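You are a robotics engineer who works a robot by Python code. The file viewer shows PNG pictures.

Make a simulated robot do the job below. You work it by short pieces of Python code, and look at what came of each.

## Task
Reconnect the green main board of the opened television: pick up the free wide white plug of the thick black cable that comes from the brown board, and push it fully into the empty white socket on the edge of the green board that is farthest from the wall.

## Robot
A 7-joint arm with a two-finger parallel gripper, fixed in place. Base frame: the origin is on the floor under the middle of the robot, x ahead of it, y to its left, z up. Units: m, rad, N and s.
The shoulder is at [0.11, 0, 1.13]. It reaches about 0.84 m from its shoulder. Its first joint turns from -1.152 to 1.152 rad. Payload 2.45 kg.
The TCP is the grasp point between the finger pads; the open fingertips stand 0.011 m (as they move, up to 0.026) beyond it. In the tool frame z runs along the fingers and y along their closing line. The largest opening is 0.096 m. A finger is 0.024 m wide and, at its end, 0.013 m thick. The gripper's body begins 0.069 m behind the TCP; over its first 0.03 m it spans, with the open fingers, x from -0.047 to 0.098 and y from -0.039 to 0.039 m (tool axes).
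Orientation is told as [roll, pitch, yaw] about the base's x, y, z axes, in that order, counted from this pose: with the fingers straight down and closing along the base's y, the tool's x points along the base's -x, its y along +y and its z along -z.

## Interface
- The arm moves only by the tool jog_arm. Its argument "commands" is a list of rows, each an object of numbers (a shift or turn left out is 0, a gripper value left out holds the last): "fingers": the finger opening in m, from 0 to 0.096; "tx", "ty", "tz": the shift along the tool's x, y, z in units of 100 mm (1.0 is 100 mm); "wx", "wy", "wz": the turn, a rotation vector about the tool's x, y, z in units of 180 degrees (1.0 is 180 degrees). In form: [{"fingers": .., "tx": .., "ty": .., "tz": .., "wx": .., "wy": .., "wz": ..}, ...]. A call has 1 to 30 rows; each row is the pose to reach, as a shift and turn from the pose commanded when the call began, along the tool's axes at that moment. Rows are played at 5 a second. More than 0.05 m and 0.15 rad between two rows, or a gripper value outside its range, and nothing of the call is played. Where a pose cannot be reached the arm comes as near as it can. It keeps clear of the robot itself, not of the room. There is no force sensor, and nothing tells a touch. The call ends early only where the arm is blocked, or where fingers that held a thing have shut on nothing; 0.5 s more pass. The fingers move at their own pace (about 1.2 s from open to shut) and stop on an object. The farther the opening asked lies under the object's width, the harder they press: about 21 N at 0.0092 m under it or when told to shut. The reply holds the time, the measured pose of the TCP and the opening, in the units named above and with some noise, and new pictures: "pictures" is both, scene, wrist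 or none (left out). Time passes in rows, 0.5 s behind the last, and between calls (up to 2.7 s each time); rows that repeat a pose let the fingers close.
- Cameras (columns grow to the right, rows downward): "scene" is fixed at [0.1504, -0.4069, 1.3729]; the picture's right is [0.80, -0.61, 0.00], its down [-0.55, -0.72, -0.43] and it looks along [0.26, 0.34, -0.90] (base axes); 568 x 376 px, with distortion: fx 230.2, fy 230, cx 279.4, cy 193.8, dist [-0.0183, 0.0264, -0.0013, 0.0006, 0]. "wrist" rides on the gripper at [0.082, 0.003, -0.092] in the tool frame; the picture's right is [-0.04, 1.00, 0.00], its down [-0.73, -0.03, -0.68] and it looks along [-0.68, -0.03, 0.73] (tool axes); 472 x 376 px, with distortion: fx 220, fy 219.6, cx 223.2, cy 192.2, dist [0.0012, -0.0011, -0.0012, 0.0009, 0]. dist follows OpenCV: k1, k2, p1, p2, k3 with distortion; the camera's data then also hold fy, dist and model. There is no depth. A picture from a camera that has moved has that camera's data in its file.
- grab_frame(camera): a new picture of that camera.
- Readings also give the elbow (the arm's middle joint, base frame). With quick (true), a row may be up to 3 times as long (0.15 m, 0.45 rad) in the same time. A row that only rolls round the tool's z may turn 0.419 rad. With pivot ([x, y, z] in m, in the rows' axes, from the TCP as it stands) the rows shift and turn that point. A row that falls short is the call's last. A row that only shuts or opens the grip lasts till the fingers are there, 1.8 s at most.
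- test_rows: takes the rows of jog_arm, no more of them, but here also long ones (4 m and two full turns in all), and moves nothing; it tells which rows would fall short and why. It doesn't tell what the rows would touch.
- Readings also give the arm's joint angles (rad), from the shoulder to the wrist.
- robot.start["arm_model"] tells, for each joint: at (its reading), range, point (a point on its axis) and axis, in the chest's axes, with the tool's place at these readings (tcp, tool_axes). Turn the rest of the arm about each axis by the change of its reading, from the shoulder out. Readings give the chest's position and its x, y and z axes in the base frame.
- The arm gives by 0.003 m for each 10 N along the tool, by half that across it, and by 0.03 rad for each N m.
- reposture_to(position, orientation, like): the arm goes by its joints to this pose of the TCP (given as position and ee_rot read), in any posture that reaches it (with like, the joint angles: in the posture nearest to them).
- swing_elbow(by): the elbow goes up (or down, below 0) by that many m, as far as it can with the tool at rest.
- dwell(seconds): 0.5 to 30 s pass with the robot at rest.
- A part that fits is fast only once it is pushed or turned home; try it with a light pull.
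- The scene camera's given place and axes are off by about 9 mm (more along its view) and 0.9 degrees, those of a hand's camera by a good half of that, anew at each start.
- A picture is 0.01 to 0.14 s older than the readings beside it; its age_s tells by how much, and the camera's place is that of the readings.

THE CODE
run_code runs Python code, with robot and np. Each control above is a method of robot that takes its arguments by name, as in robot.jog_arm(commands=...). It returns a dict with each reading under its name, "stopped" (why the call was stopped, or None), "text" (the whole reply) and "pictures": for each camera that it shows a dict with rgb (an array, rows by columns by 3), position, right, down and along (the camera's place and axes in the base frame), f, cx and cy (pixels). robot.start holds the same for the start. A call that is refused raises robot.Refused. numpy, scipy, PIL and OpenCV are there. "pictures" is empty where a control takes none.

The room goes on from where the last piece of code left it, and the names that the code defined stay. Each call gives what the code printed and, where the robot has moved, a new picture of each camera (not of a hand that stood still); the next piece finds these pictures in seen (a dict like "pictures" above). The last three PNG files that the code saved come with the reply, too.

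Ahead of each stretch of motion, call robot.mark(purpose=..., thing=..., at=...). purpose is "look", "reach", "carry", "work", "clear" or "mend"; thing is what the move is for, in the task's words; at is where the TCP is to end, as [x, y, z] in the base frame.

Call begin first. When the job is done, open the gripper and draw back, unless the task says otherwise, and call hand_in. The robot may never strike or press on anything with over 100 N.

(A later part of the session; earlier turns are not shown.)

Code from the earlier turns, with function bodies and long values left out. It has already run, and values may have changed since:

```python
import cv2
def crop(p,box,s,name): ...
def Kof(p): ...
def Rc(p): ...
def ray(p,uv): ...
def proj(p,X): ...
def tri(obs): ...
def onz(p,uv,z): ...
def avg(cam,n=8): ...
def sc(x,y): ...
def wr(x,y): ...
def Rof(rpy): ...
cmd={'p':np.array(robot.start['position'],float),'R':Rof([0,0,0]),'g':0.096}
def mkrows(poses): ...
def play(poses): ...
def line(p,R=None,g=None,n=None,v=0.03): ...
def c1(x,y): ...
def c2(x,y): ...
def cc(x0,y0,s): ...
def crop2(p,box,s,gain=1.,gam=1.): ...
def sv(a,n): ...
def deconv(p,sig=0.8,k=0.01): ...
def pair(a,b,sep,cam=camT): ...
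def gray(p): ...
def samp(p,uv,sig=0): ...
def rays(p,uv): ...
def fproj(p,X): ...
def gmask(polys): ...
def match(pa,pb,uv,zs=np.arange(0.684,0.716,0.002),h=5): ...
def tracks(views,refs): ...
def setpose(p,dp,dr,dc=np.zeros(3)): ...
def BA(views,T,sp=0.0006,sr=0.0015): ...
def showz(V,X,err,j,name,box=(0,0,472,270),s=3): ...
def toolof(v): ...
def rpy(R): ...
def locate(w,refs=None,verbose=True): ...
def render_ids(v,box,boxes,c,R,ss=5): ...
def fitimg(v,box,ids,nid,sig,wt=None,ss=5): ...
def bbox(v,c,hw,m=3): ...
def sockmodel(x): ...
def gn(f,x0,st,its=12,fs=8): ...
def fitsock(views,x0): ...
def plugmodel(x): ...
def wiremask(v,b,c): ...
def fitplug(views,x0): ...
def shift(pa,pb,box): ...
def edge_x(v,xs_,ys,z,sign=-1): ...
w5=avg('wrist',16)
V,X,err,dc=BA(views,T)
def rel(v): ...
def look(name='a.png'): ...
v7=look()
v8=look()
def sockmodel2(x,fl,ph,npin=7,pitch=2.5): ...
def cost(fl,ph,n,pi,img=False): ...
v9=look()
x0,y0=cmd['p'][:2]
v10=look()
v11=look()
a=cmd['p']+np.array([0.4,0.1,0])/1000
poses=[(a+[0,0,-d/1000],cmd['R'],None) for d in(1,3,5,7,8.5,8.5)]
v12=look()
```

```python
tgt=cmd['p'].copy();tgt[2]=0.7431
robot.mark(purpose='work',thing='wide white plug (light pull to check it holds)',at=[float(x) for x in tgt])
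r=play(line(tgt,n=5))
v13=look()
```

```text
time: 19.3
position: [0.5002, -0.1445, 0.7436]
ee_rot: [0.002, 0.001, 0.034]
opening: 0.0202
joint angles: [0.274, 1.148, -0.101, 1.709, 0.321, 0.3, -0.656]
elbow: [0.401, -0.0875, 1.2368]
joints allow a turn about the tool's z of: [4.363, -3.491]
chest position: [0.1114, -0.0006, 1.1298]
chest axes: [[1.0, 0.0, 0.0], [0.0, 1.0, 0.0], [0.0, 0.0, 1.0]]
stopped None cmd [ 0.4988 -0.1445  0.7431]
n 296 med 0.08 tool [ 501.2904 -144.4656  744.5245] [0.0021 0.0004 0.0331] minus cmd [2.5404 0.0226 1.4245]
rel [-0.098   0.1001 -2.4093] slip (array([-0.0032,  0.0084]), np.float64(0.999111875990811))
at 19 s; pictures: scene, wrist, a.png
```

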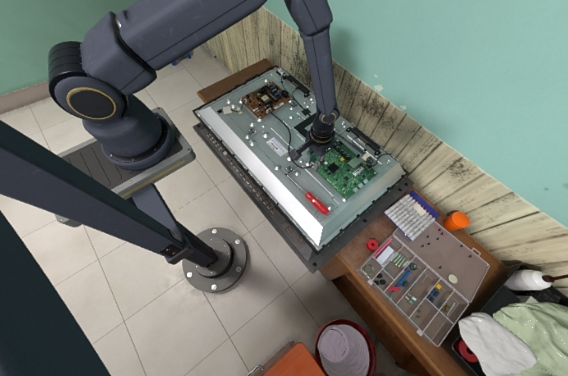

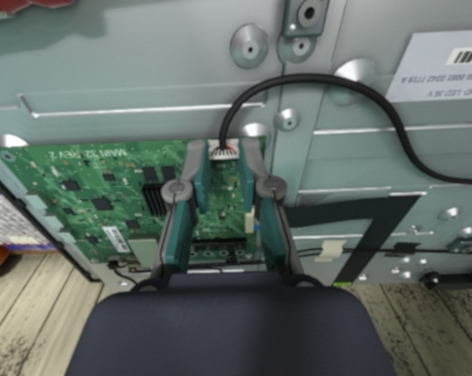

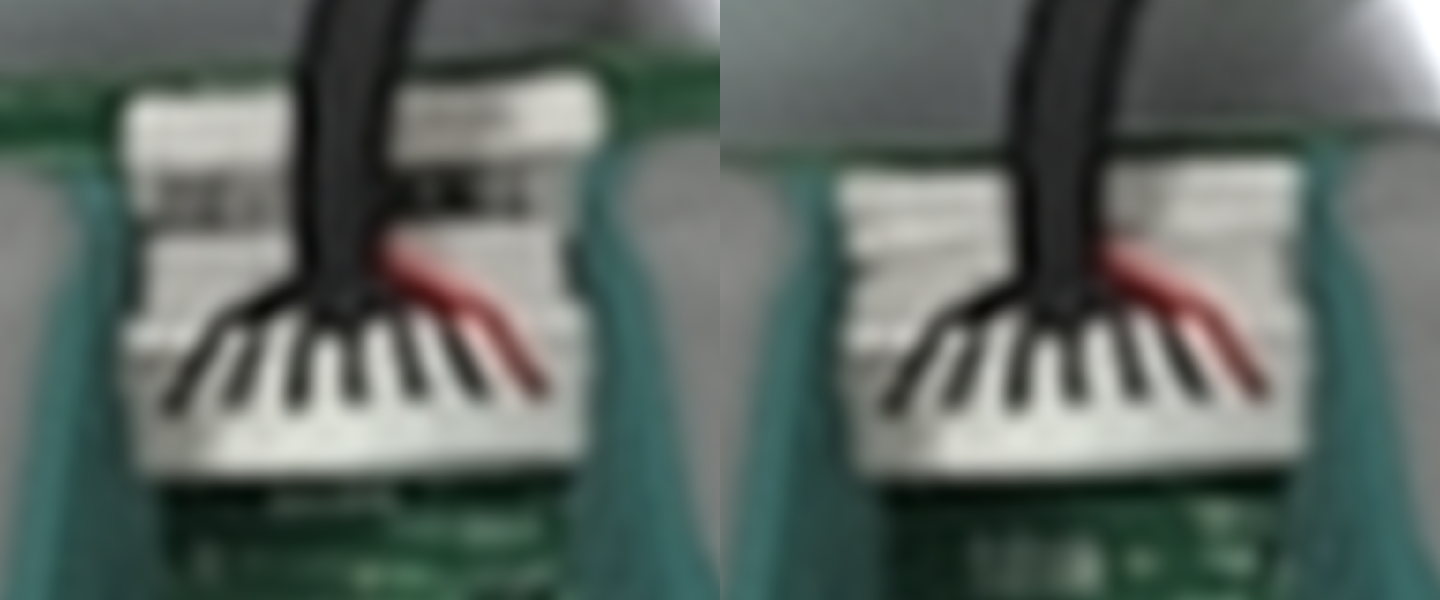

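```python
tgt=cmd['p'].copy();tgt[2]=0.7446
robot.mark(purpose='work',thing='wide white plug (light pull to check it holds)',at=[float(x) for x in tgt])
r=play(line(tgt,n=3))
v14=look()
```

```text
time: 20.0
position: [0.5012, -0.1439, 0.7443]
ee_rot: [0.0, 0.001, 0.034]
opening: 0.0202
joint angles: [0.274, 1.147, -0.103, 1.71, 0.321, 0.302, -0.656]
elbow: [0.401, -0.084, 1.2388]
joints allow a turn about the tool's z of: [4.363, -3.491]
chest position: [0.1114, -0.0006, 1.1298]
chest axes: [[1.0, 0.0, 0.0], [0.0, 1.0, 0.0], [0.0, 0.0, 1.0]]
stopped None cmd [ 0.4988 -0.1445  0.7446]
n 304 med 0.07 tool [ 501.3821 -144.4331  745.5946] [0.002  0.0003 0.0329] minus cmd [2.6321 0.0552 0.9946]
rel [-0.0033  0.1289 -1.3397] slip (array([-0.0059,  0.0141]), np.float64(0.9993426440961167))
at 20 s; pictures: scene, wrist, a.png
```

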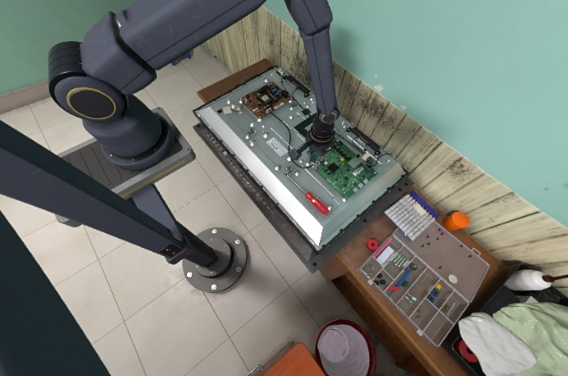

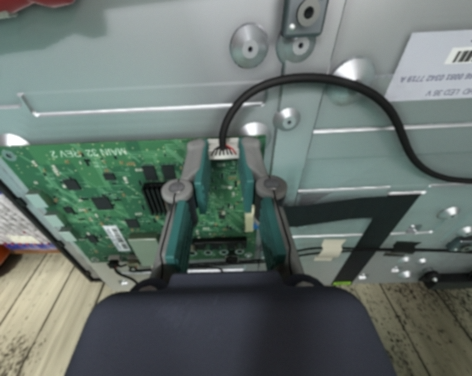

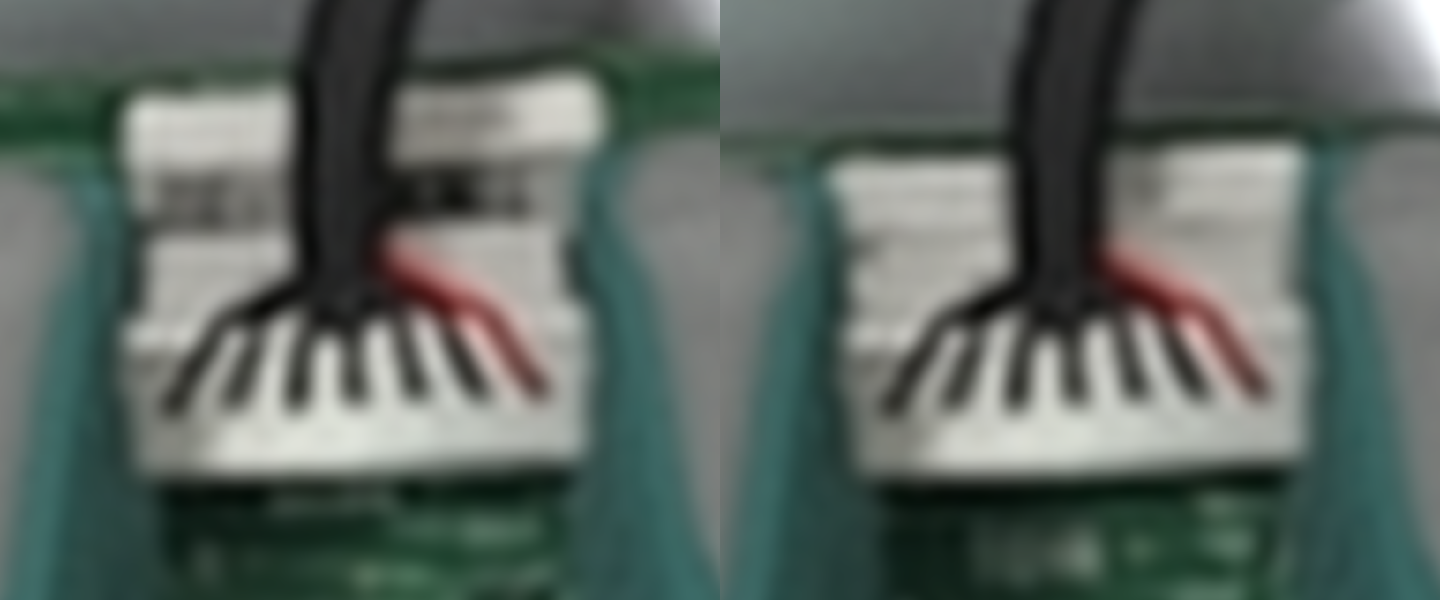

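```python
x0,y0=cmd['p'][:2]
poses=[(np.array([x0,y0,z]),cmd['R'],None) for z in(.7475,.753,.758,.759,.756,.751,.7472)]
robot.mark(purpose='mend',thing='wide white plug (lift clear and set it to the socket again)',at=[float(x) for x in poses[-1][0]])
r=play(poses)
v15=look()
```

```text
time: 21.7
position: [0.501, -0.1441, 0.7459]
ee_rot: [0.002, 0.002, 0.034]
opening: 0.0202
joint angles: [0.274, 1.14, -0.103, 1.716, 0.318, 0.304, -0.654]
elbow: [0.4022, -0.0838, 1.2397]
joints allow a turn about the tool's z of: [4.363, -3.491]
chest position: [0.1114, -0.0006, 1.1298]
chest axes: [[1.0, 0.0, 0.0], [0.0, 1.0, 0.0], [0.0, 0.0, 1.0]]
stopped None cmd [ 0.4988 -0.1445  0.7472]
n 307 med 0.077 tool [ 500.6982 -144.4932  747.7375] [0.0023 0.001  0.0331] minus cmd [ 1.9482 -0.005   0.5375]
rel [-0.7139  0.08    0.8067] slip (array([-0.0037,  0.0166]), np.float64(0.9989260054771534))
at 22 s; pictures: scene, wrist, a.png
```

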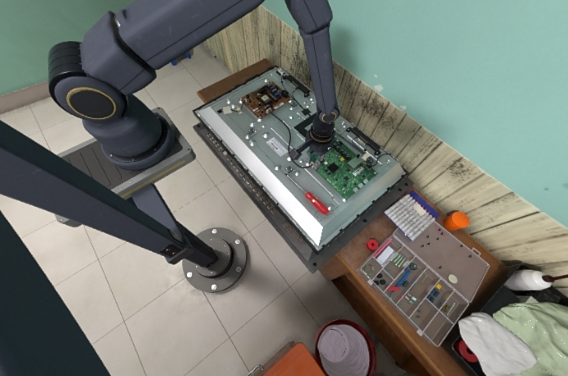

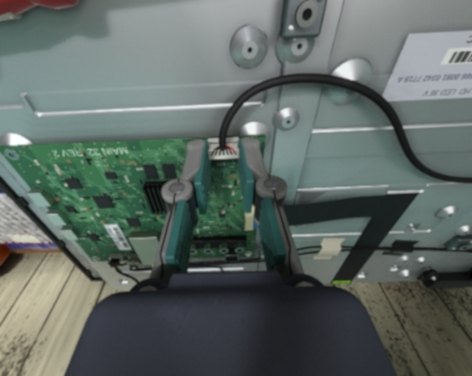

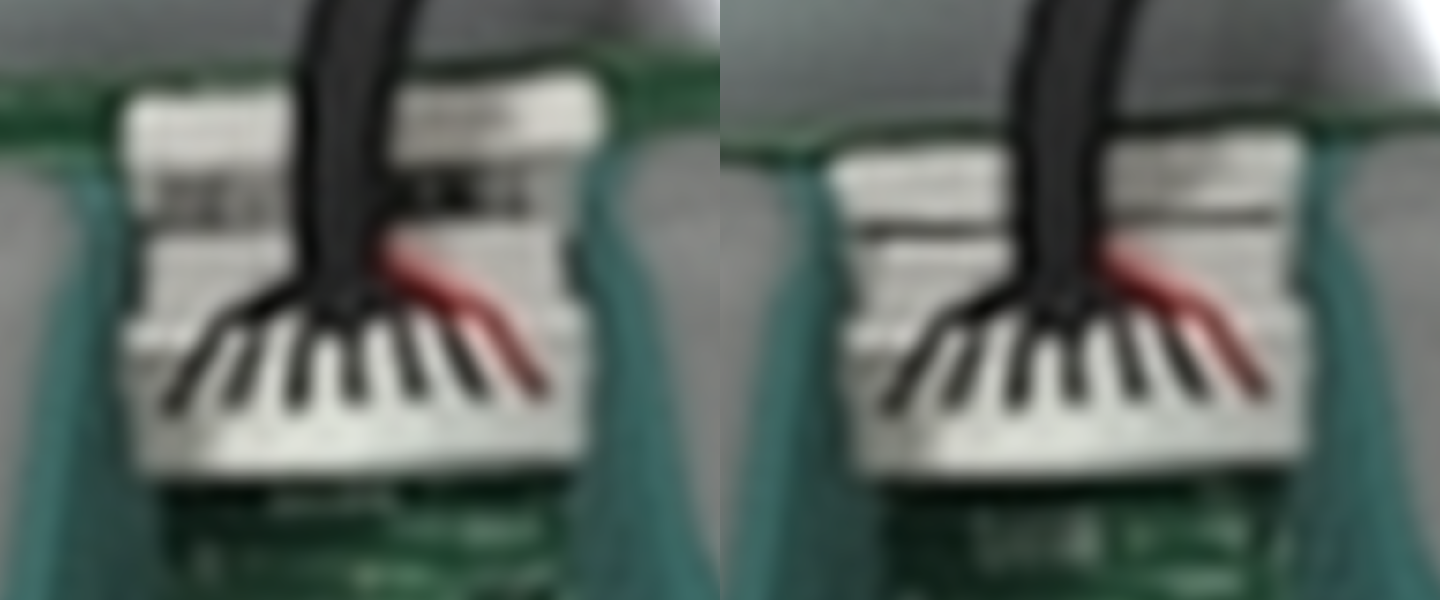

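```python
x0,y0=cmd['p'][:2];x0+=0.00055
poses=[(np.array([x0,y0,z]),cmd['R'],None) for z in(.7470,.7458,.7440,.7420,.7400,.7380,.7368,.7368,.7368,.7368,.7368)]
robot.mark(purpose='work',thing='wide white plug into the empty white socket',at=[float(x) for x in poses[-1][0]])
r=play(poses)
v16=look()
```

```text
time: 24.0
position: [0.4998, -0.1445, 0.7433]
ee_rot: [0.001, 0.003, 0.031]
opening: 0.0202
joint angles: [0.272, 1.154, -0.105, 1.703, 0.318, 0.304, -0.649]
elbow: [0.4041, -0.0876, 1.2326]
joints allow a turn about the tool's z of: [4.363, -3.491]
chest position: [0.1111, -0.0005, 1.1298]
chest axes: [[1.0, 0.0, 0.0003], [0.0, 1.0, -0.0001], [-0.0003, 0.0001, 1.0]]
stopped None cmd [ 0.4993 -0.1445  0.7368]
n 295 med 0.085 tool [ 501.3467 -144.5847  743.3887] [0.0006 0.0035 0.0326] minus cmd [ 2.0467 -0.0965  6.5887]
rel [-0.1586 -0.0745 -3.532 ] slip (array([0.0061, 0.026 ]), np.float64(0.9988640765998188))
at 24 s; pictures: scene, wrist, a.png
```

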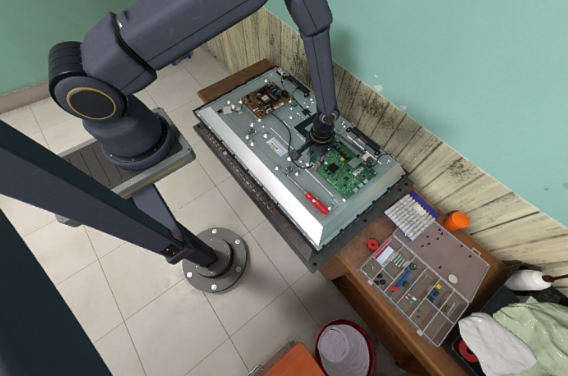

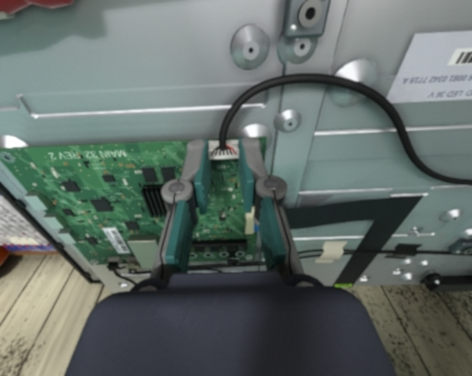

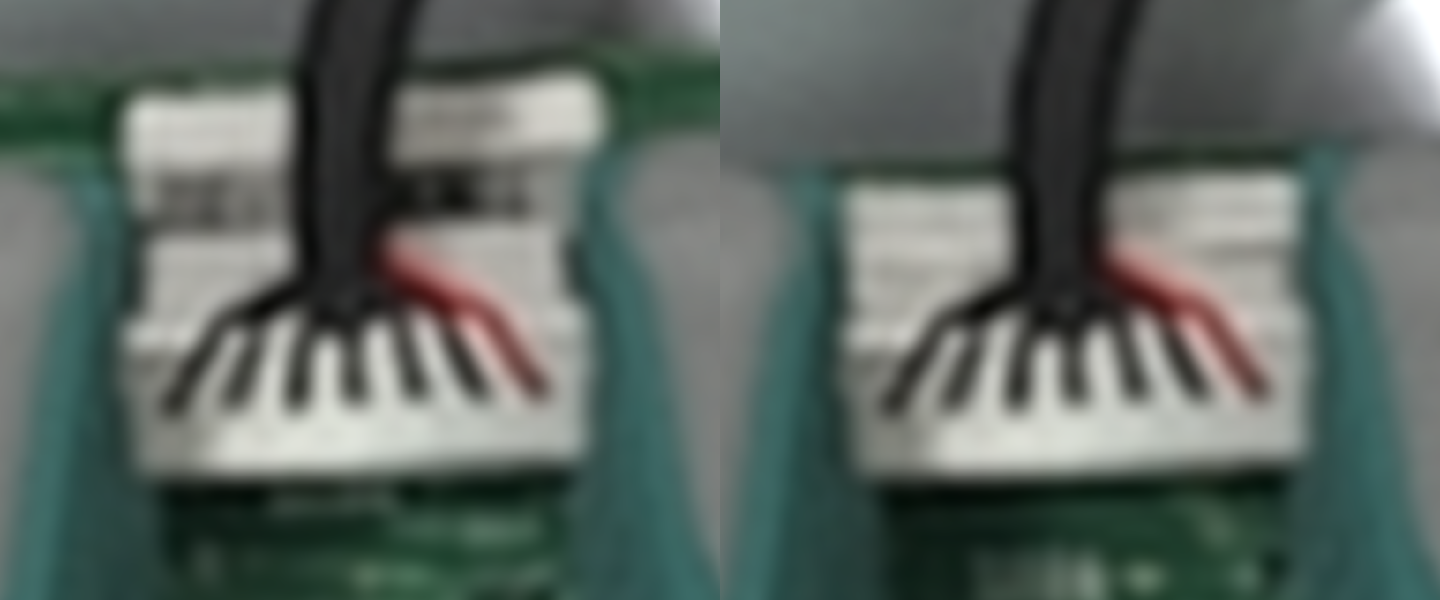

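```python
x0,y0=cmd['p'][:2]
poses=[(np.array([x0,y0,z]),cmd['R'],None) for z in(.7385,.7405,.7417,.7420)]+[(np.array([x0,y0,.7420]),cmd['R'],0.0245)]*2
robot.mark(purpose='mend',thing='wide white plug (loosen the grip to take it higher)',at=[float(x) for x in poses[-1][0]])
r=play(poses)
v17=look()
sv(np.hstack([crop2(deconv(q),(196,124,252,170),13,1.1) for q in(v16,v17)]),'b.png')
```

```text
time: 25.7
position: [0.5003, -0.1444, 0.7434]
ee_rot: [0.0, 0.001, 0.033]
opening: 0.0249
joint angles: [0.272, 1.152, -0.103, 1.705, 0.316, 0.302, -0.649]
elbow: [0.4023, -0.0822, 1.2362]
joints allow a turn about the tool's z of: [4.363, -3.491]
chest position: [0.1114, -0.0006, 1.1298]
chest axes: [[1.0, 0.0, 0.0], [0.0, 1.0, 0.0], [0.0, 0.0, 1.0]]
stopped None cmd [ 0.4993 -0.1445  0.742 ]
n 293 med 0.084 tool [ 501.8079 -144.5182  743.5515] [-0.0002  0.0016  0.0328] minus cmd [ 2.5079 -0.03    1.5515]
rel [ 0.3767 -0.0378 -3.3789] slip (array([ 0.8197, -0.8665]), np.float64(0.7948993121257127))
at 26 s; pictures: scene, wrist, a.png, b.png
```

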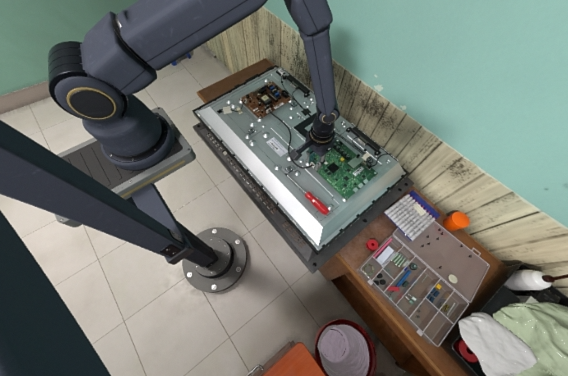

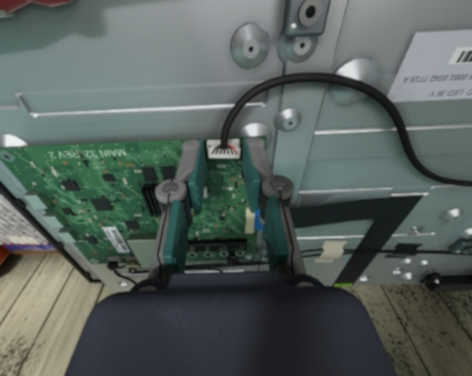

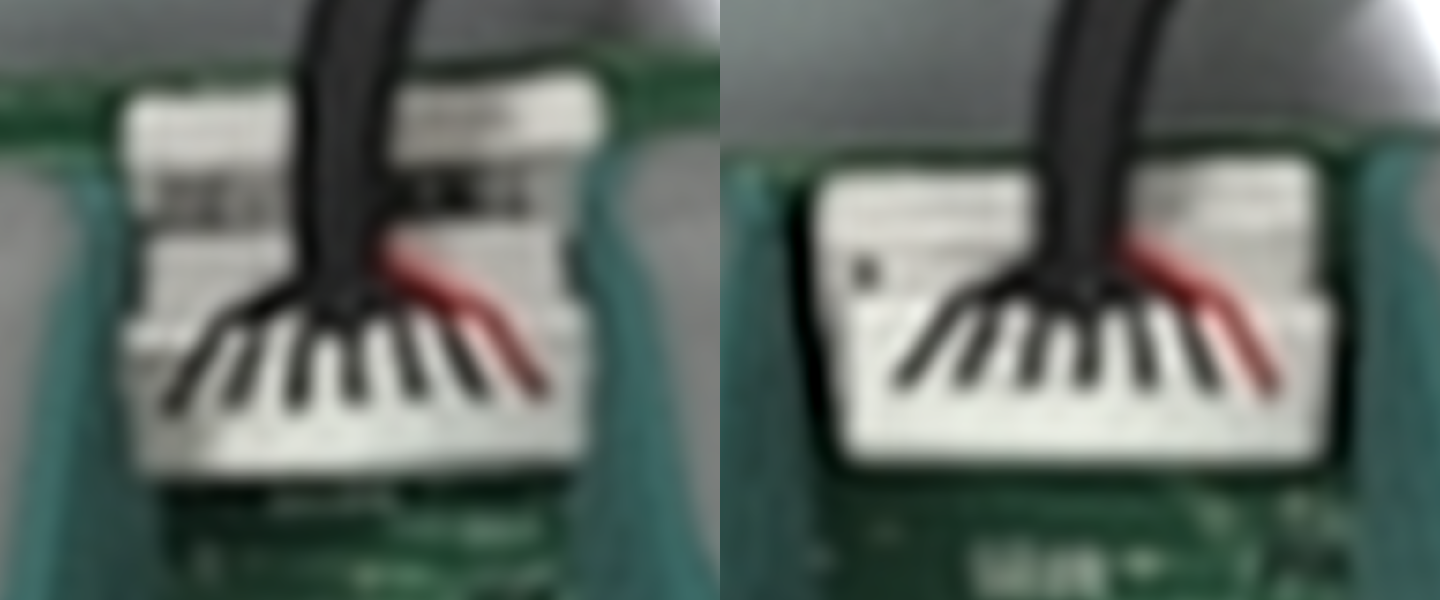

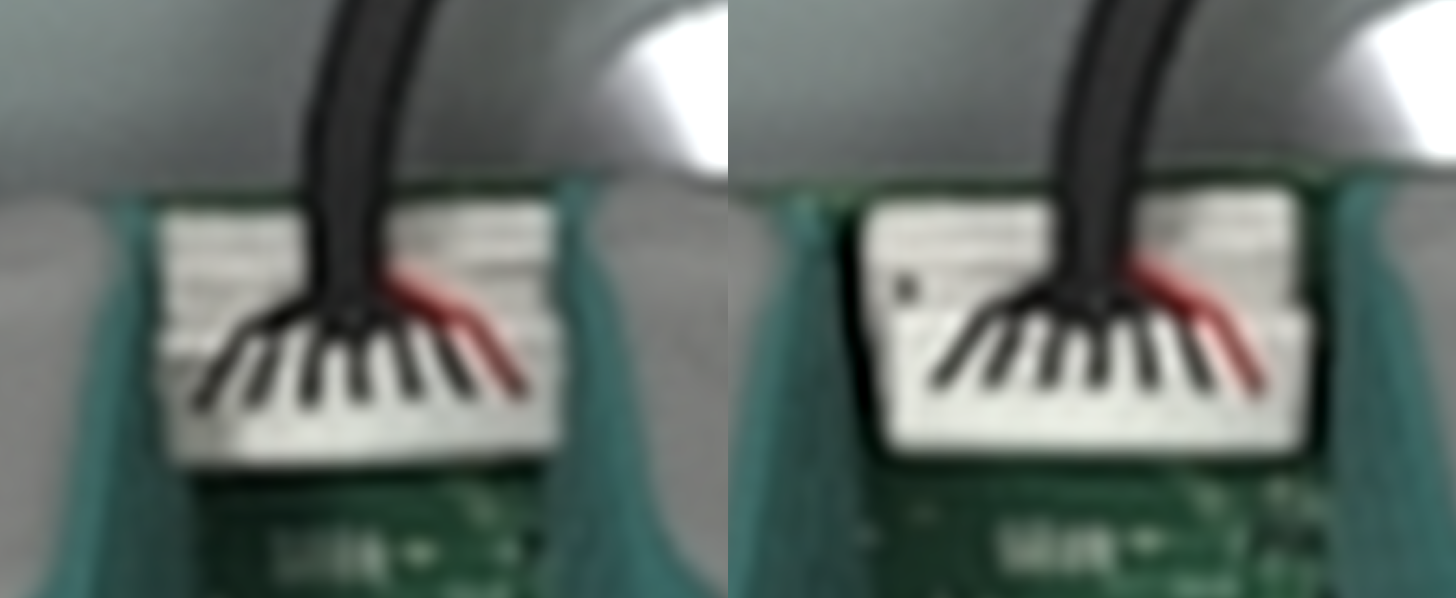

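```python
tgt=np.array([.4988,cmd['p'][1],.7440])
poses=[(tgt,cmd['R'],None)]*2+[(tgt,cmd['R'],0.009)]*2
robot.mark(purpose='mend',thing='wide white plug (grip it higher)',at=[float(x) for x in tgt])
r=play(poses)
v18=look()
```

```text
time: 27.2
position: [0.5015, -0.1431, 0.7452]
ee_rot: [0.0, 0.001, 0.031]
opening: 0.0202
joint angles: [0.271, 1.147, -0.105, 1.709, 0.316, 0.304, -0.648]
elbow: [0.4044, -0.0871, 1.2387]
joints allow a turn about the tool's z of: [4.363, -3.491]
chest position: [0.1114, -0.0006, 1.1298]
chest axes: [[1.0, 0.0, 0.0], [0.0, 1.0, 0.0], [0.0, 0.0, 1.0]]
stopped None cmd [ 0.4988 -0.1445  0.744 ]
n 300 med 0.086 tool [ 501.8512 -144.392   745.709 ] [-0.0004  0.0012  0.0325] minus cmd [3.0512 0.0963 1.709 ]
rel [ 0.435   0.0835 -1.2233] slip (array([-0.1111, -2.8782]), np.float64(0.9214731074623717))
at 27 s; pictures: scene, wrist, a.png
```

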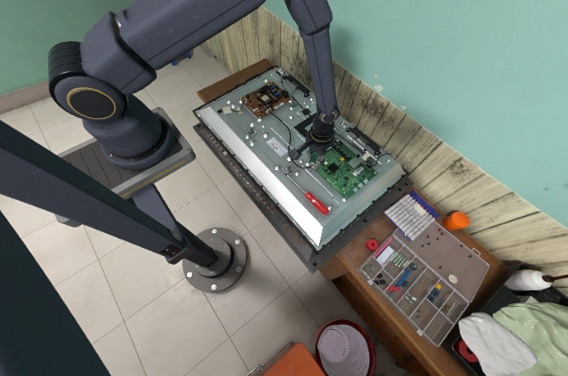

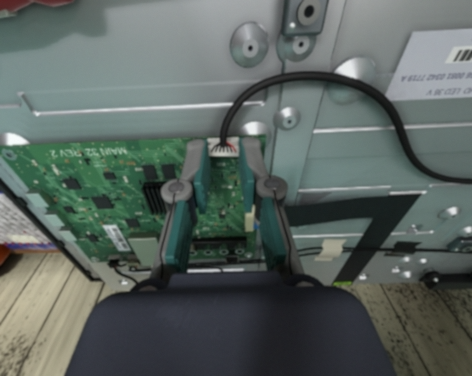

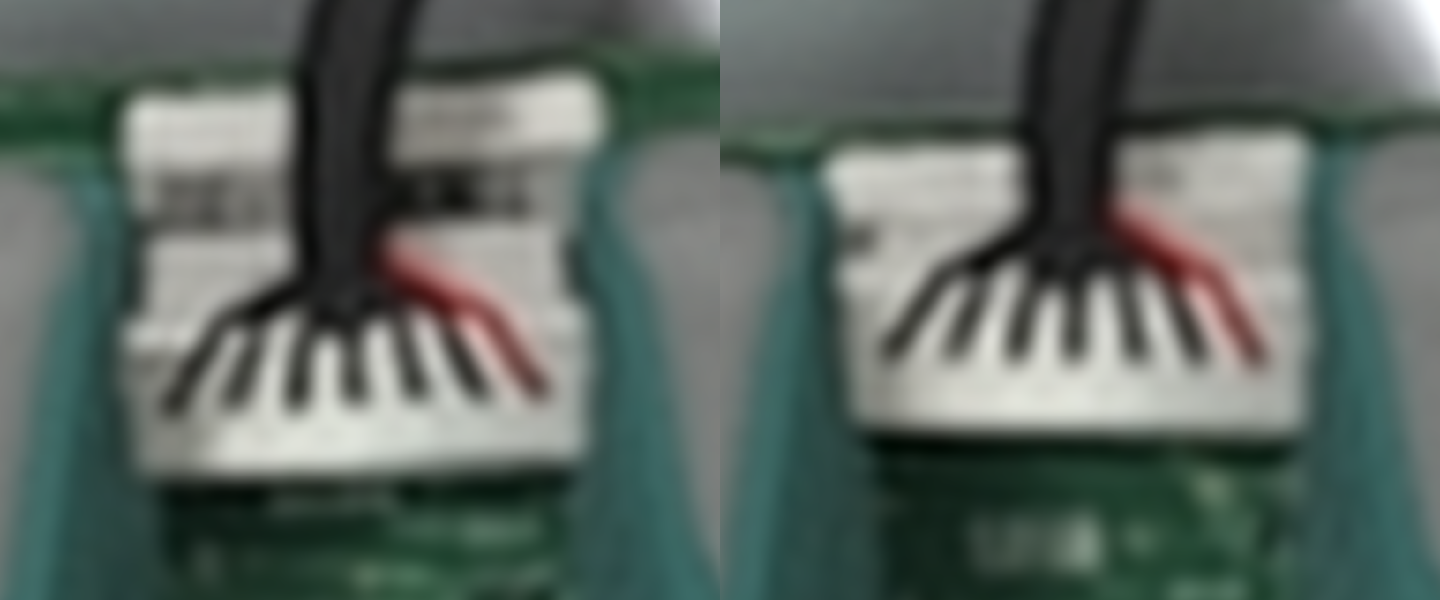

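```python
x0,y0=cmd['p'][:2]
poses=[(np.array([x0,y0,z]),cmd['R'],None) for z in(.7430,.7415,.7400,.7388,.7382,.7382)]
robot.mark(purpose='work',thing='wide white plug into the empty white socket',at=[float(x) for x in poses[-1][0]])
r=play(poses)
v19=look();print(shift(v18,v19,(211,148,236,155)))
sv(np.hstack([crop2(deconv(q),(196,124,252,170),13,1.1) for q in(v18,v19)]),'a.png')
```

```text
time: 28.5
position: [0.5011, -0.144, 0.7433]
ee_rot: [-0.001, 0.002, 0.03]
opening: 0.0202
joint angles: [0.271, 1.15, -0.105, 1.705, 0.316, 0.302, -0.646]
elbow: [0.4051, -0.0842, 1.2353]
joints allow a turn about the tool's z of: [4.363, -3.491]
chest position: [0.1112, -0.0006, 1.1298]
chest axes: [[1.0, 0.0, 0.0002], [0.0, 1.0, 0.0], [-0.0002, 0.0, 1.0]]
stopped None cmd [ 0.4988 -0.1445  0.7382]
n 296 med 0.076 tool [ 502.0211 -144.572   744.788 ] [-0.0014  0.0008  0.0297] minus cmd [ 3.2211 -0.0837  6.588 ]
rel [ 0.6216 -0.1242 -2.1468] slip (array([-0.0517, -2.3546]), np.float64(0.9309318801901707))
(array([0.0558, 0.5669]), np.float64(0.9967794619258401))
at 29 s; pictures: scene, wrist, a.png
```

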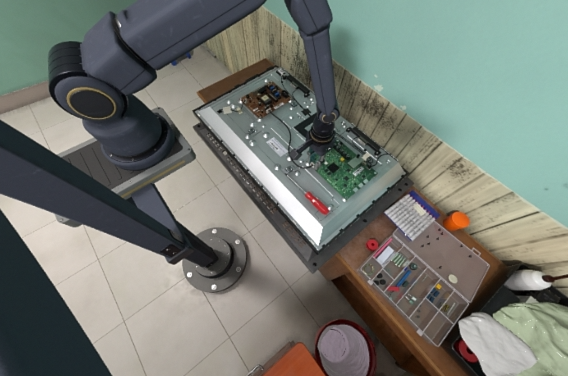

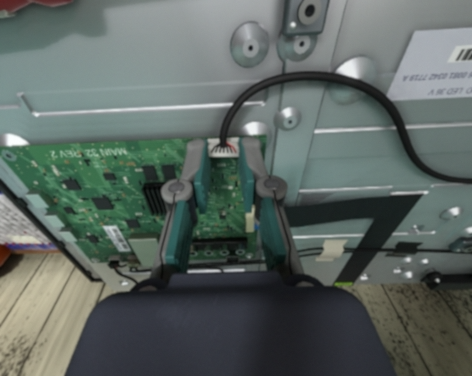

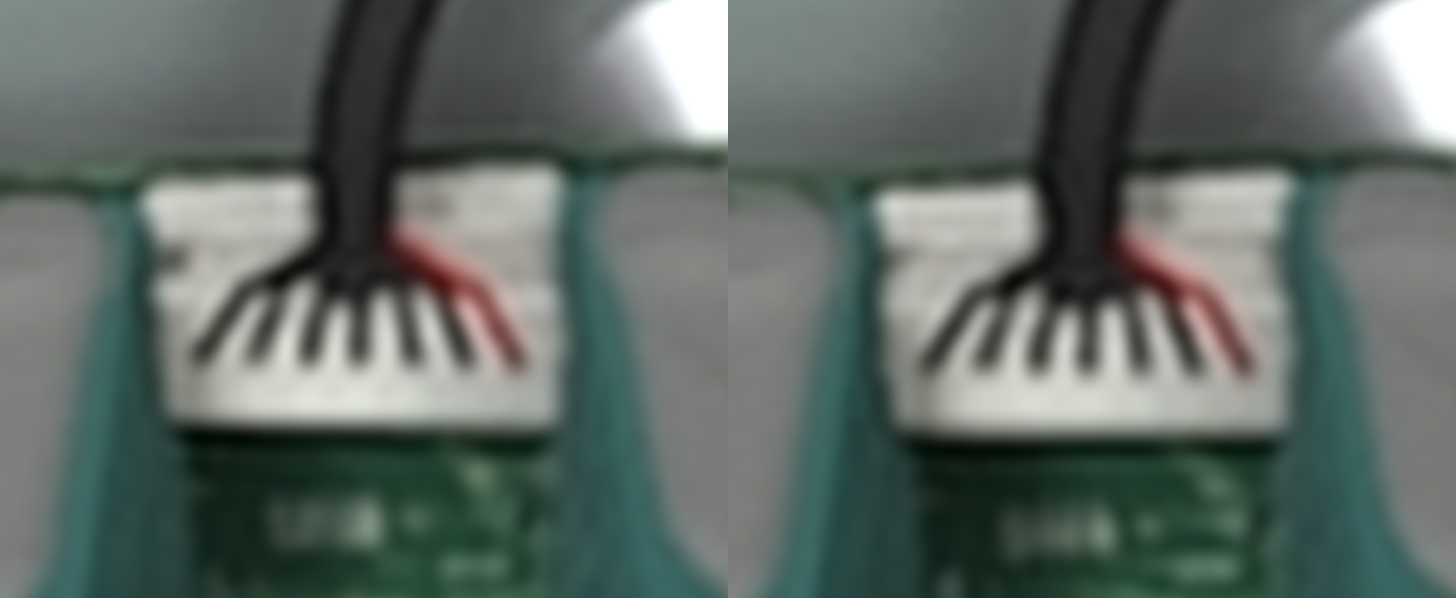

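```python
ys=np.linspace(-151,-136.5,15)
for n,v in[('v7',v7),('v8',v8),('v11',v11),('v12',v12),('v16',v16),('v17',v17),('v18',v18),('v19',v19)]:
    print(n,edge_x(v,np.arange(498.5,502.5,.01),ys,714.9),edge_x(v,np.arange(491,494.5,.01),np.r_[np.linspace(-152,-147.5,6),np.linspace(-139,-135.5,6)],703.9,1))
# plug on the chassis, with candidate heights overlaid
ims=[]
for v,b in[(V[1],(292,132,330,158)),(V[3],(204,136,244,162))]:
    im=crop2(deconv(v,.85,.004),b,28,1.25).copy()
    for H,col in[(9,(255,0,0)),(10,(0,200,0)),(11,(0,0,255))]:
        P=np.array([[499.93+a,-49.57+c,705.0-H] for a,c in[(2.4,-9),(-2.4,-9),(-2.4,9)]])/1000
        for u in (fproj(v,P)+.5-b[:2])*28:cv2.circle(im,tuple(u.astype(int)),3,col,-1)
    P=np.array([[499.93+a,-49.57+c,705.0] for a in(-3.4,3.4) for c in(-10,10)])/1000
    for u in (fproj(v,P)+.5-b[:2])*28:cv2.circle(im,tuple(u.astype(int)),3,(255,0,255),-1)
    ims.append(im)
sv(ims[0],'a.png');sv(ims[1],'b.png')
sv(crop2(deconv(v19),(0,100,300,290),5,1.1),'c.png')
```

```text
v7 (np.float64(2.57), np.float64(501.28)) (np.float64(2.23), np.float64(492.74))
v8 (np.float64(2.44), np.float64(501.07)) (np.float64(2.54), np.float64(492.67))
v11 (np.float64(2.45), np.float64(500.25)) (np.float64(2.23), np.float64(492.75))
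v12 (np.float64(2.39), np.float64(500.59)) (np.float64(1.84), np.float64(492.72))
v16 (np.float64(2.46), np.float64(500.56)) (np.float64(1.85), np.float64(492.7))
v17 (np.float64(-1.3), np.float64(500.62)) (np.float64(2.21), np.float64(492.69))
v18 (np.float64(-1.39), np.float64(500.57)) (np.float64(2.21), np.float64(492.61))
v19 (np.float64(-0.62), np.float64(500.57)) (np.float64(2.76), np.float64(492.68))
at 29 s; pictures: a.png, b.png, c.png
```

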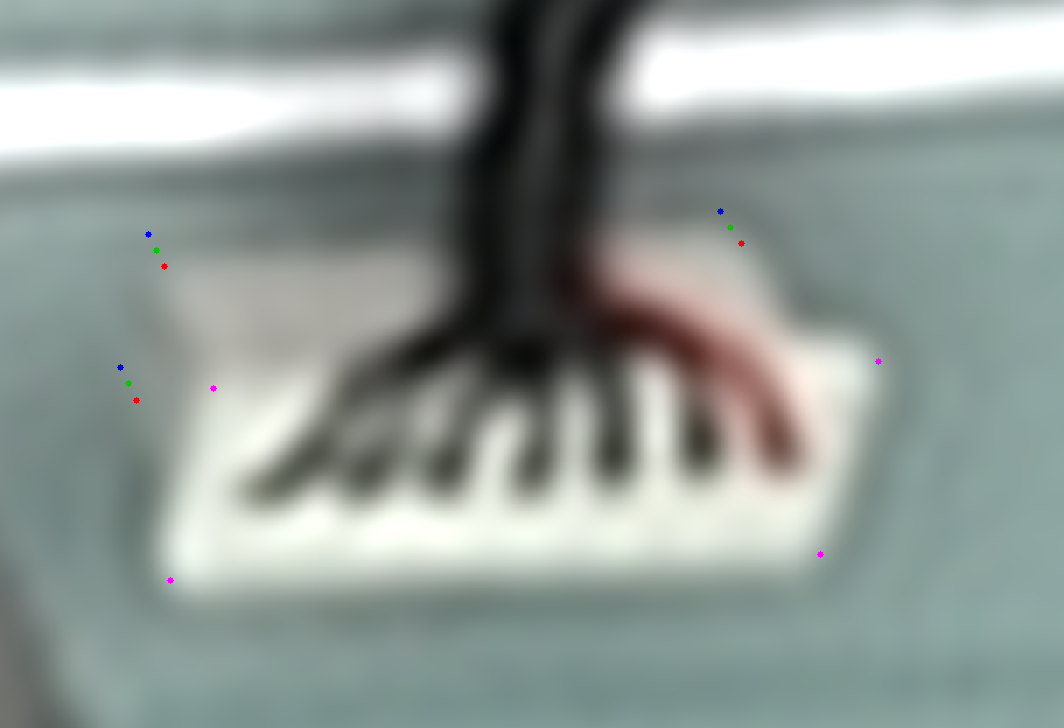

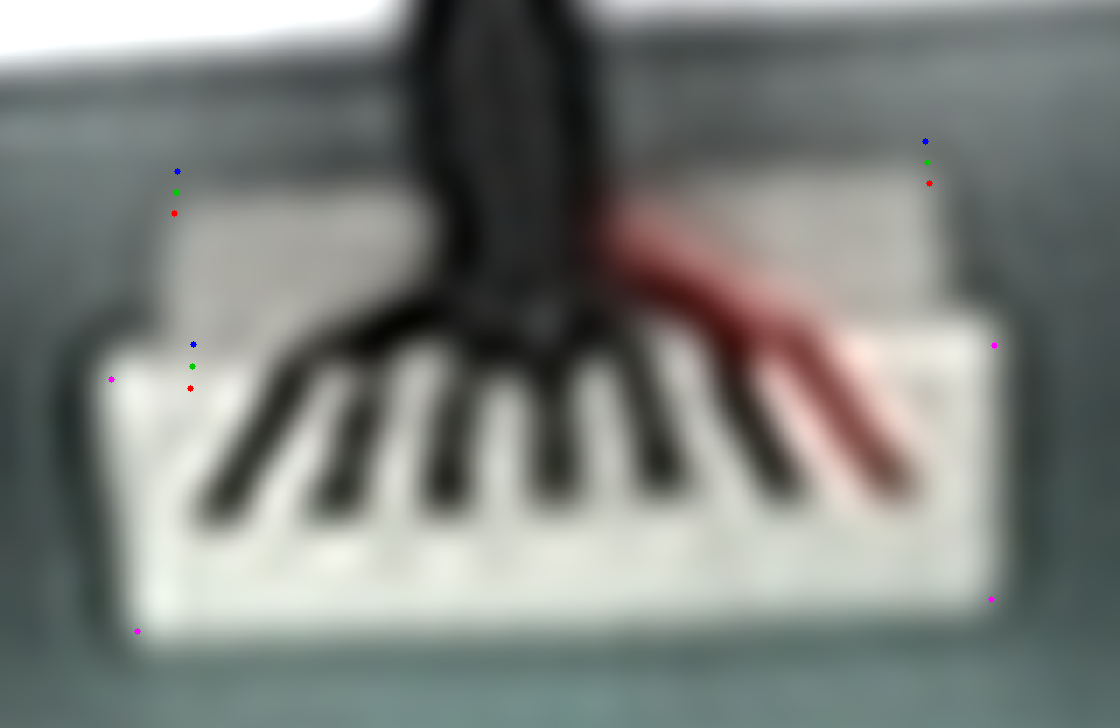

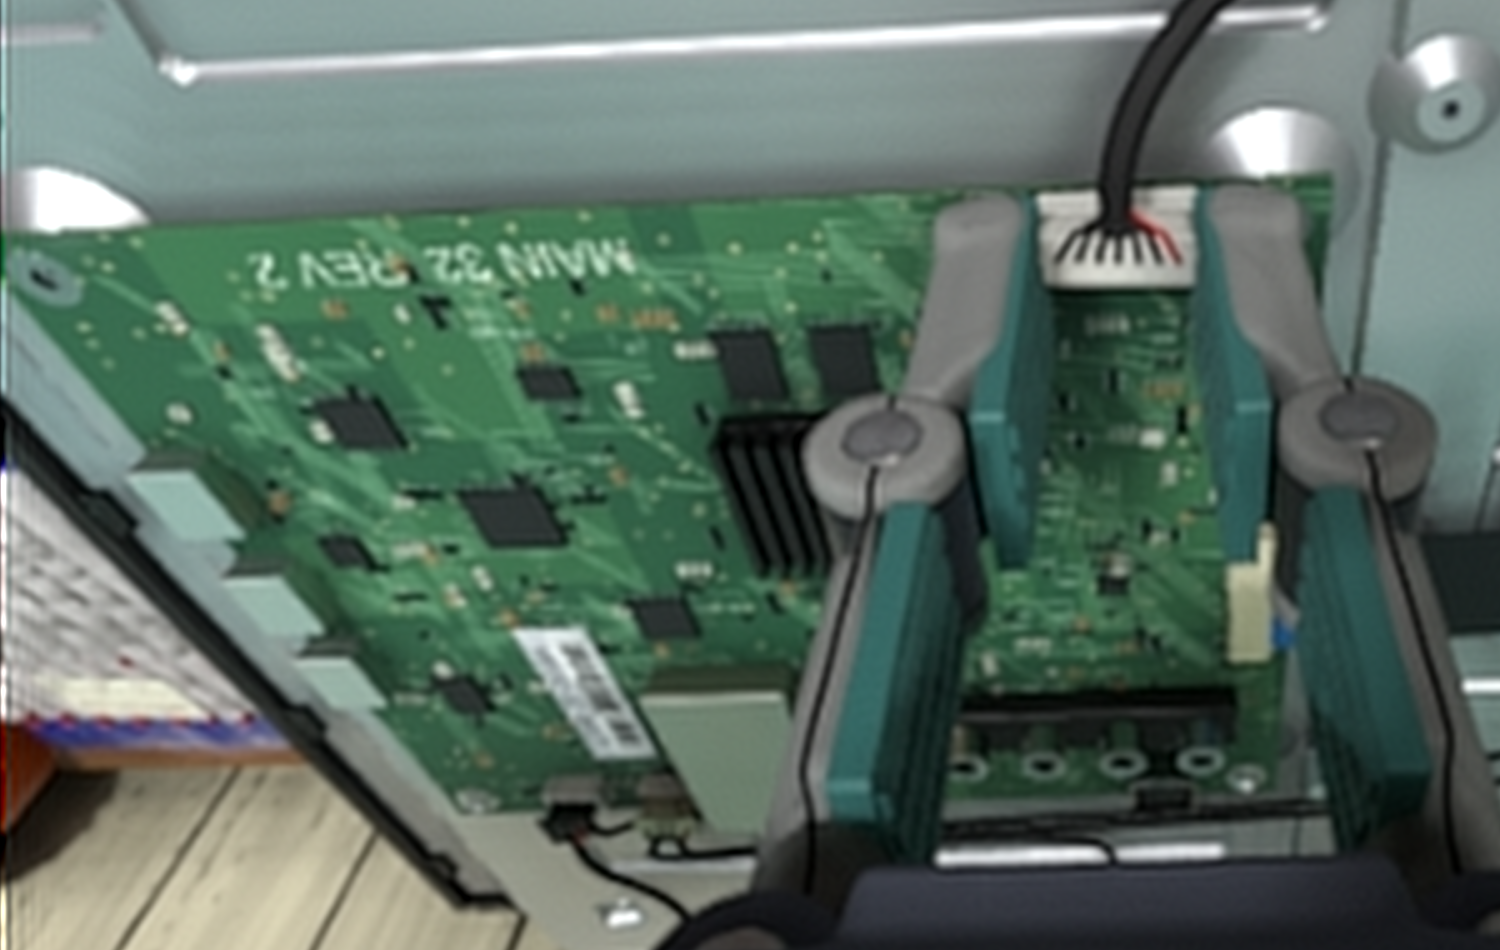

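```python
x0,y0=cmd['p'][:2];y0+=.00017;x0-=.0002
Rn=Rof([0,0,np.radians(1.75+2.6)]);Rh=Rof([0,0,np.radians(1.75+1.3)])
poses=[(np.array([x0,y0,.7382]),Rh,None)]+[(np.array([x0,y0,z]),Rn,None) for z in(.7378,.736,.734,.732,.7305,.7295,.7295,.7295)]
robot.mark(purpose='work',thing='wide white plug into the empty white socket',at=[float(x) for x in poses[-1][0]])
r=play(poses)
v20=look();print(shift(v18,v20,(211,148,236,155)))
print(edge_x(v20,np.arange(498.5,502.5,.01),ys,714.9))
sv(np.hstack([crop2(deconv(q),(196,124,252,170),13,1.1) for q in(v19,v20)]),'a.png')
```

```text
time: 30.4
position: [0.5013, -0.1445, 0.7425]
ee_rot: [-0.001, 0.0, 0.069]
opening: 0.0202
joint angles: [0.279, 1.154, -0.096, 1.702, 0.298, 0.302, -0.67]
elbow: [0.4028, -0.0874, 1.2355]
joints allow a turn about the tool's z of: [4.363, -3.491]
chest position: [0.1109, -0.0004, 1.1299]
chest axes: [[1.0, 0.0, 0.0005], [0.0, 1.0, -0.0002], [-0.0005, 0.0002, 1.0]]
stopped None cmd [ 0.4986 -0.1443  0.7295]
n 314 med 0.084 tool [ 502.0717 -144.5039  743.2937] [0.0016 0.0009 0.0685] minus cmd [ 3.4717 -0.1857 13.7937]
rel [ 0.6393 -0.1213 -3.6383] slip (array([ 0.0668, -1.1174]), np.float64(0.8986258741841674))
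(array([0.159 , 1.7435]), np.float64(0.9865484538884965))
(np.float64(-1.38), np.float64(500.49))
at 30 s; pictures: scene, wrist, a.png
```

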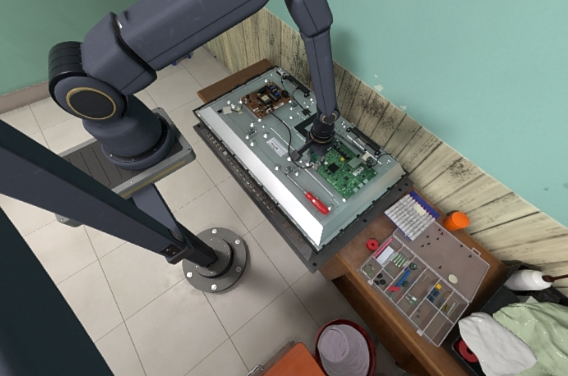

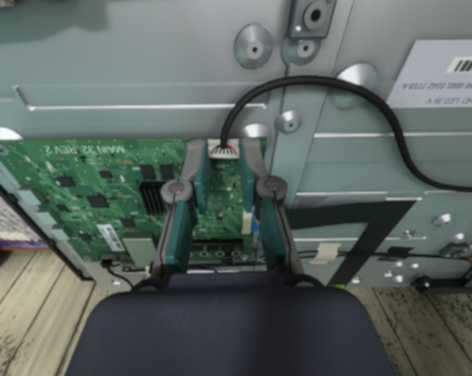

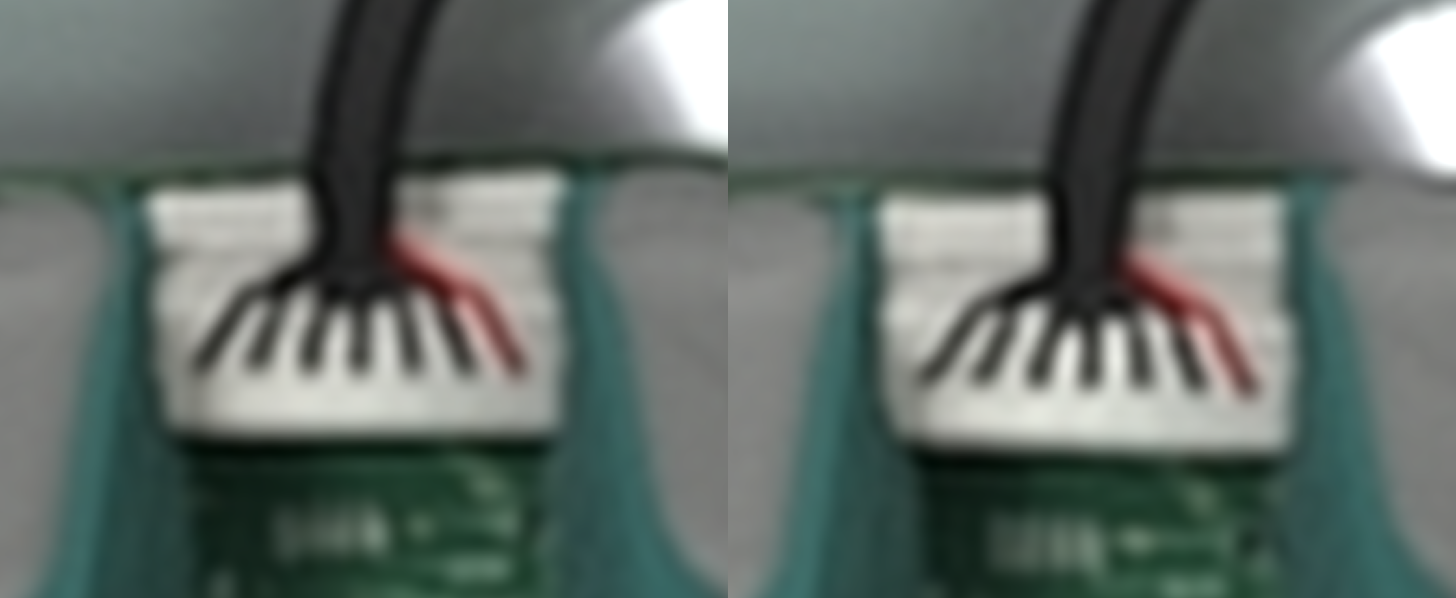

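```python
tgt=np.array([.4991,-.14445,.7432])
robot.mark(purpose='work',thing='wide white plug (light pull to check it holds)',at=[float(x) for x in tgt])
r=play(line(tgt,R=Rof([0,0,0.0665]),n=6))
v21=look();print(shift(v20,v21,(211,150,236,157)))
print(edge_x(v21,np.arange(498.5,502.5,.01),ys,714.9))
sv(np.hstack([crop2(deconv(q),(196,124,252,170),13,1.1) for q in(v20,v21)]),'a.png')
```

```text
time: 31.7
position: [0.5004, -0.1436, 0.7437]
ee_rot: [-0.001, 0.0, 0.069]
opening: 0.0202
joint angles: [0.279, 1.15, -0.094, 1.707, 0.297, 0.297, -0.668]
elbow: [0.4022, -0.0882, 1.234]
joints allow a turn about the tool's z of: [4.363, -3.491]
chest position: [0.1114, -0.0006, 1.1298]
chest axes: [[1.0, 0.0, 0.0], [0.0, 1.0, 0.0], [0.0, 0.0, 1.0]]
stopped None cmd [ 0.4991 -0.1444  0.7432]
n 309 med 0.081 tool [ 501.8464 -144.1526  743.7766] [ 0.0002 -0.0014  0.0681] minus cmd [2.7464 0.2974 0.5766]
rel [ 0.5029  0.187  -3.1668] slip (array([ 0.0483, -1.1669]), np.float64(0.8925892669442193))
(array([-0.0172, -0.0268]), np.float64(0.9972486435667688))
(np.float64(-1.33), np.float64(500.65))
at 32 s; pictures: scene, wrist, a.png
```

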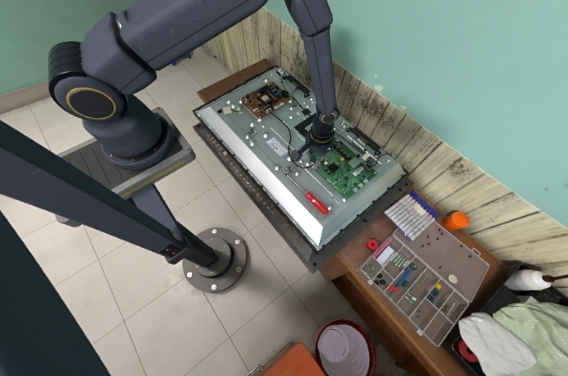

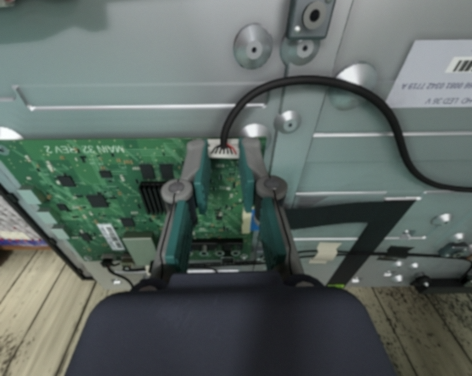

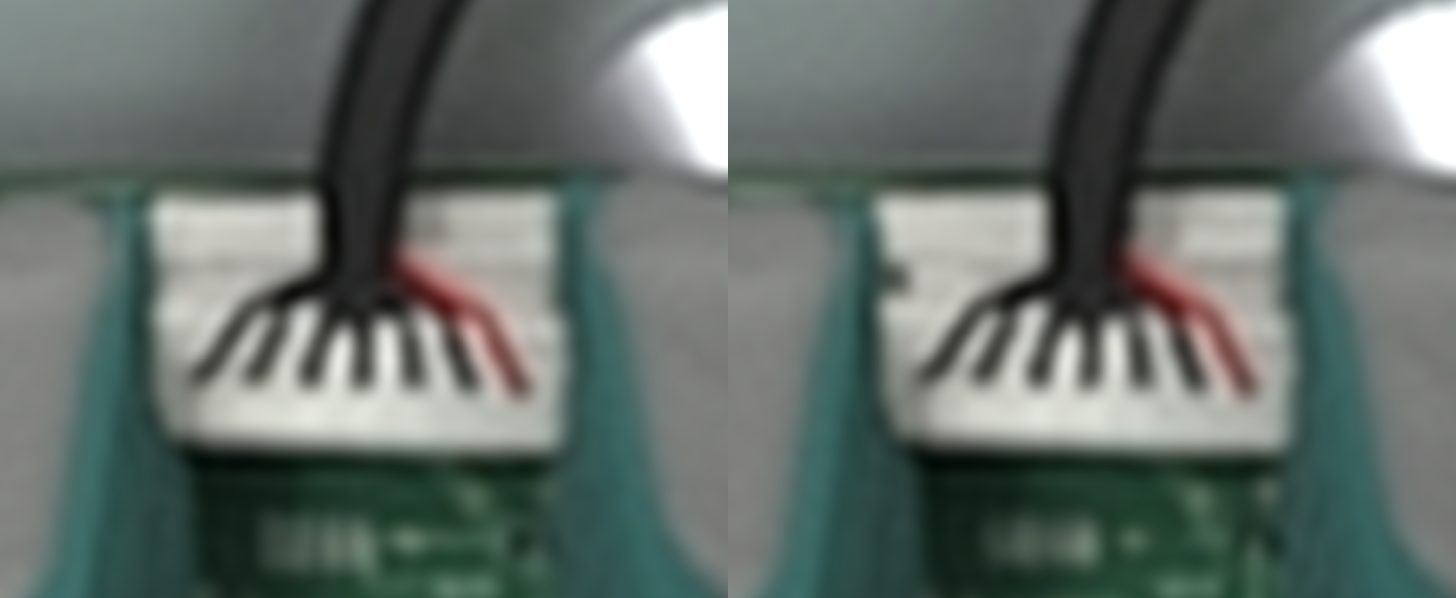

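```python
tgt=cmd['p']+[0,0,.001]
robot.mark(purpose='work',thing='wide white plug (light pull to check it holds)',at=[float(x) for x in tgt])
r=play(line(tgt,n=3))
v22=look();print(shift(v21,v22,(211,150,236,157)))
print(edge_x(v22,np.arange(498.5,502.5,.01),ys,714.9))
sv(np.hstack([crop2(deconv(q),(196,124,252,170),13,1.1) for q in(v21,v22)]),'a.png')
```

```text
time: 32.4
position: [0.5021, -0.1447, 0.7441]
ee_rot: [-0.001, 0.0, 0.069]
opening: 0.0202
joint angles: [0.279, 1.148, -0.094, 1.707, 0.297, 0.3, -0.668]
elbow: [0.4035, -0.0879, 1.2388]
joints allow a turn about the tool's z of: [4.363, -3.491]
chest position: [0.1114, -0.0006, 1.1298]
chest axes: [[1.0, 0.0, 0.0], [0.0, 1.0, 0.0], [0.0, 0.0, 1.0]]
stopped None cmd [ 0.4991 -0.1444  0.7442]
n 312 med 0.076 tool [ 501.9723 -144.0905  744.6384] [ 0.0012 -0.0002  0.0681] minus cmd [2.8723 0.3595 0.4384]
rel [ 0.583   0.2838 -2.299 ] slip (array([ 0.0493, -1.1676]), np.float64(0.887245321228078))
(array([-0.0023,  0.0022]), np.float64(0.9993592501421237))
(np.float64(-1.23), np.float64(501.32))
at 32 s; pictures: scene, wrist, a.png
```

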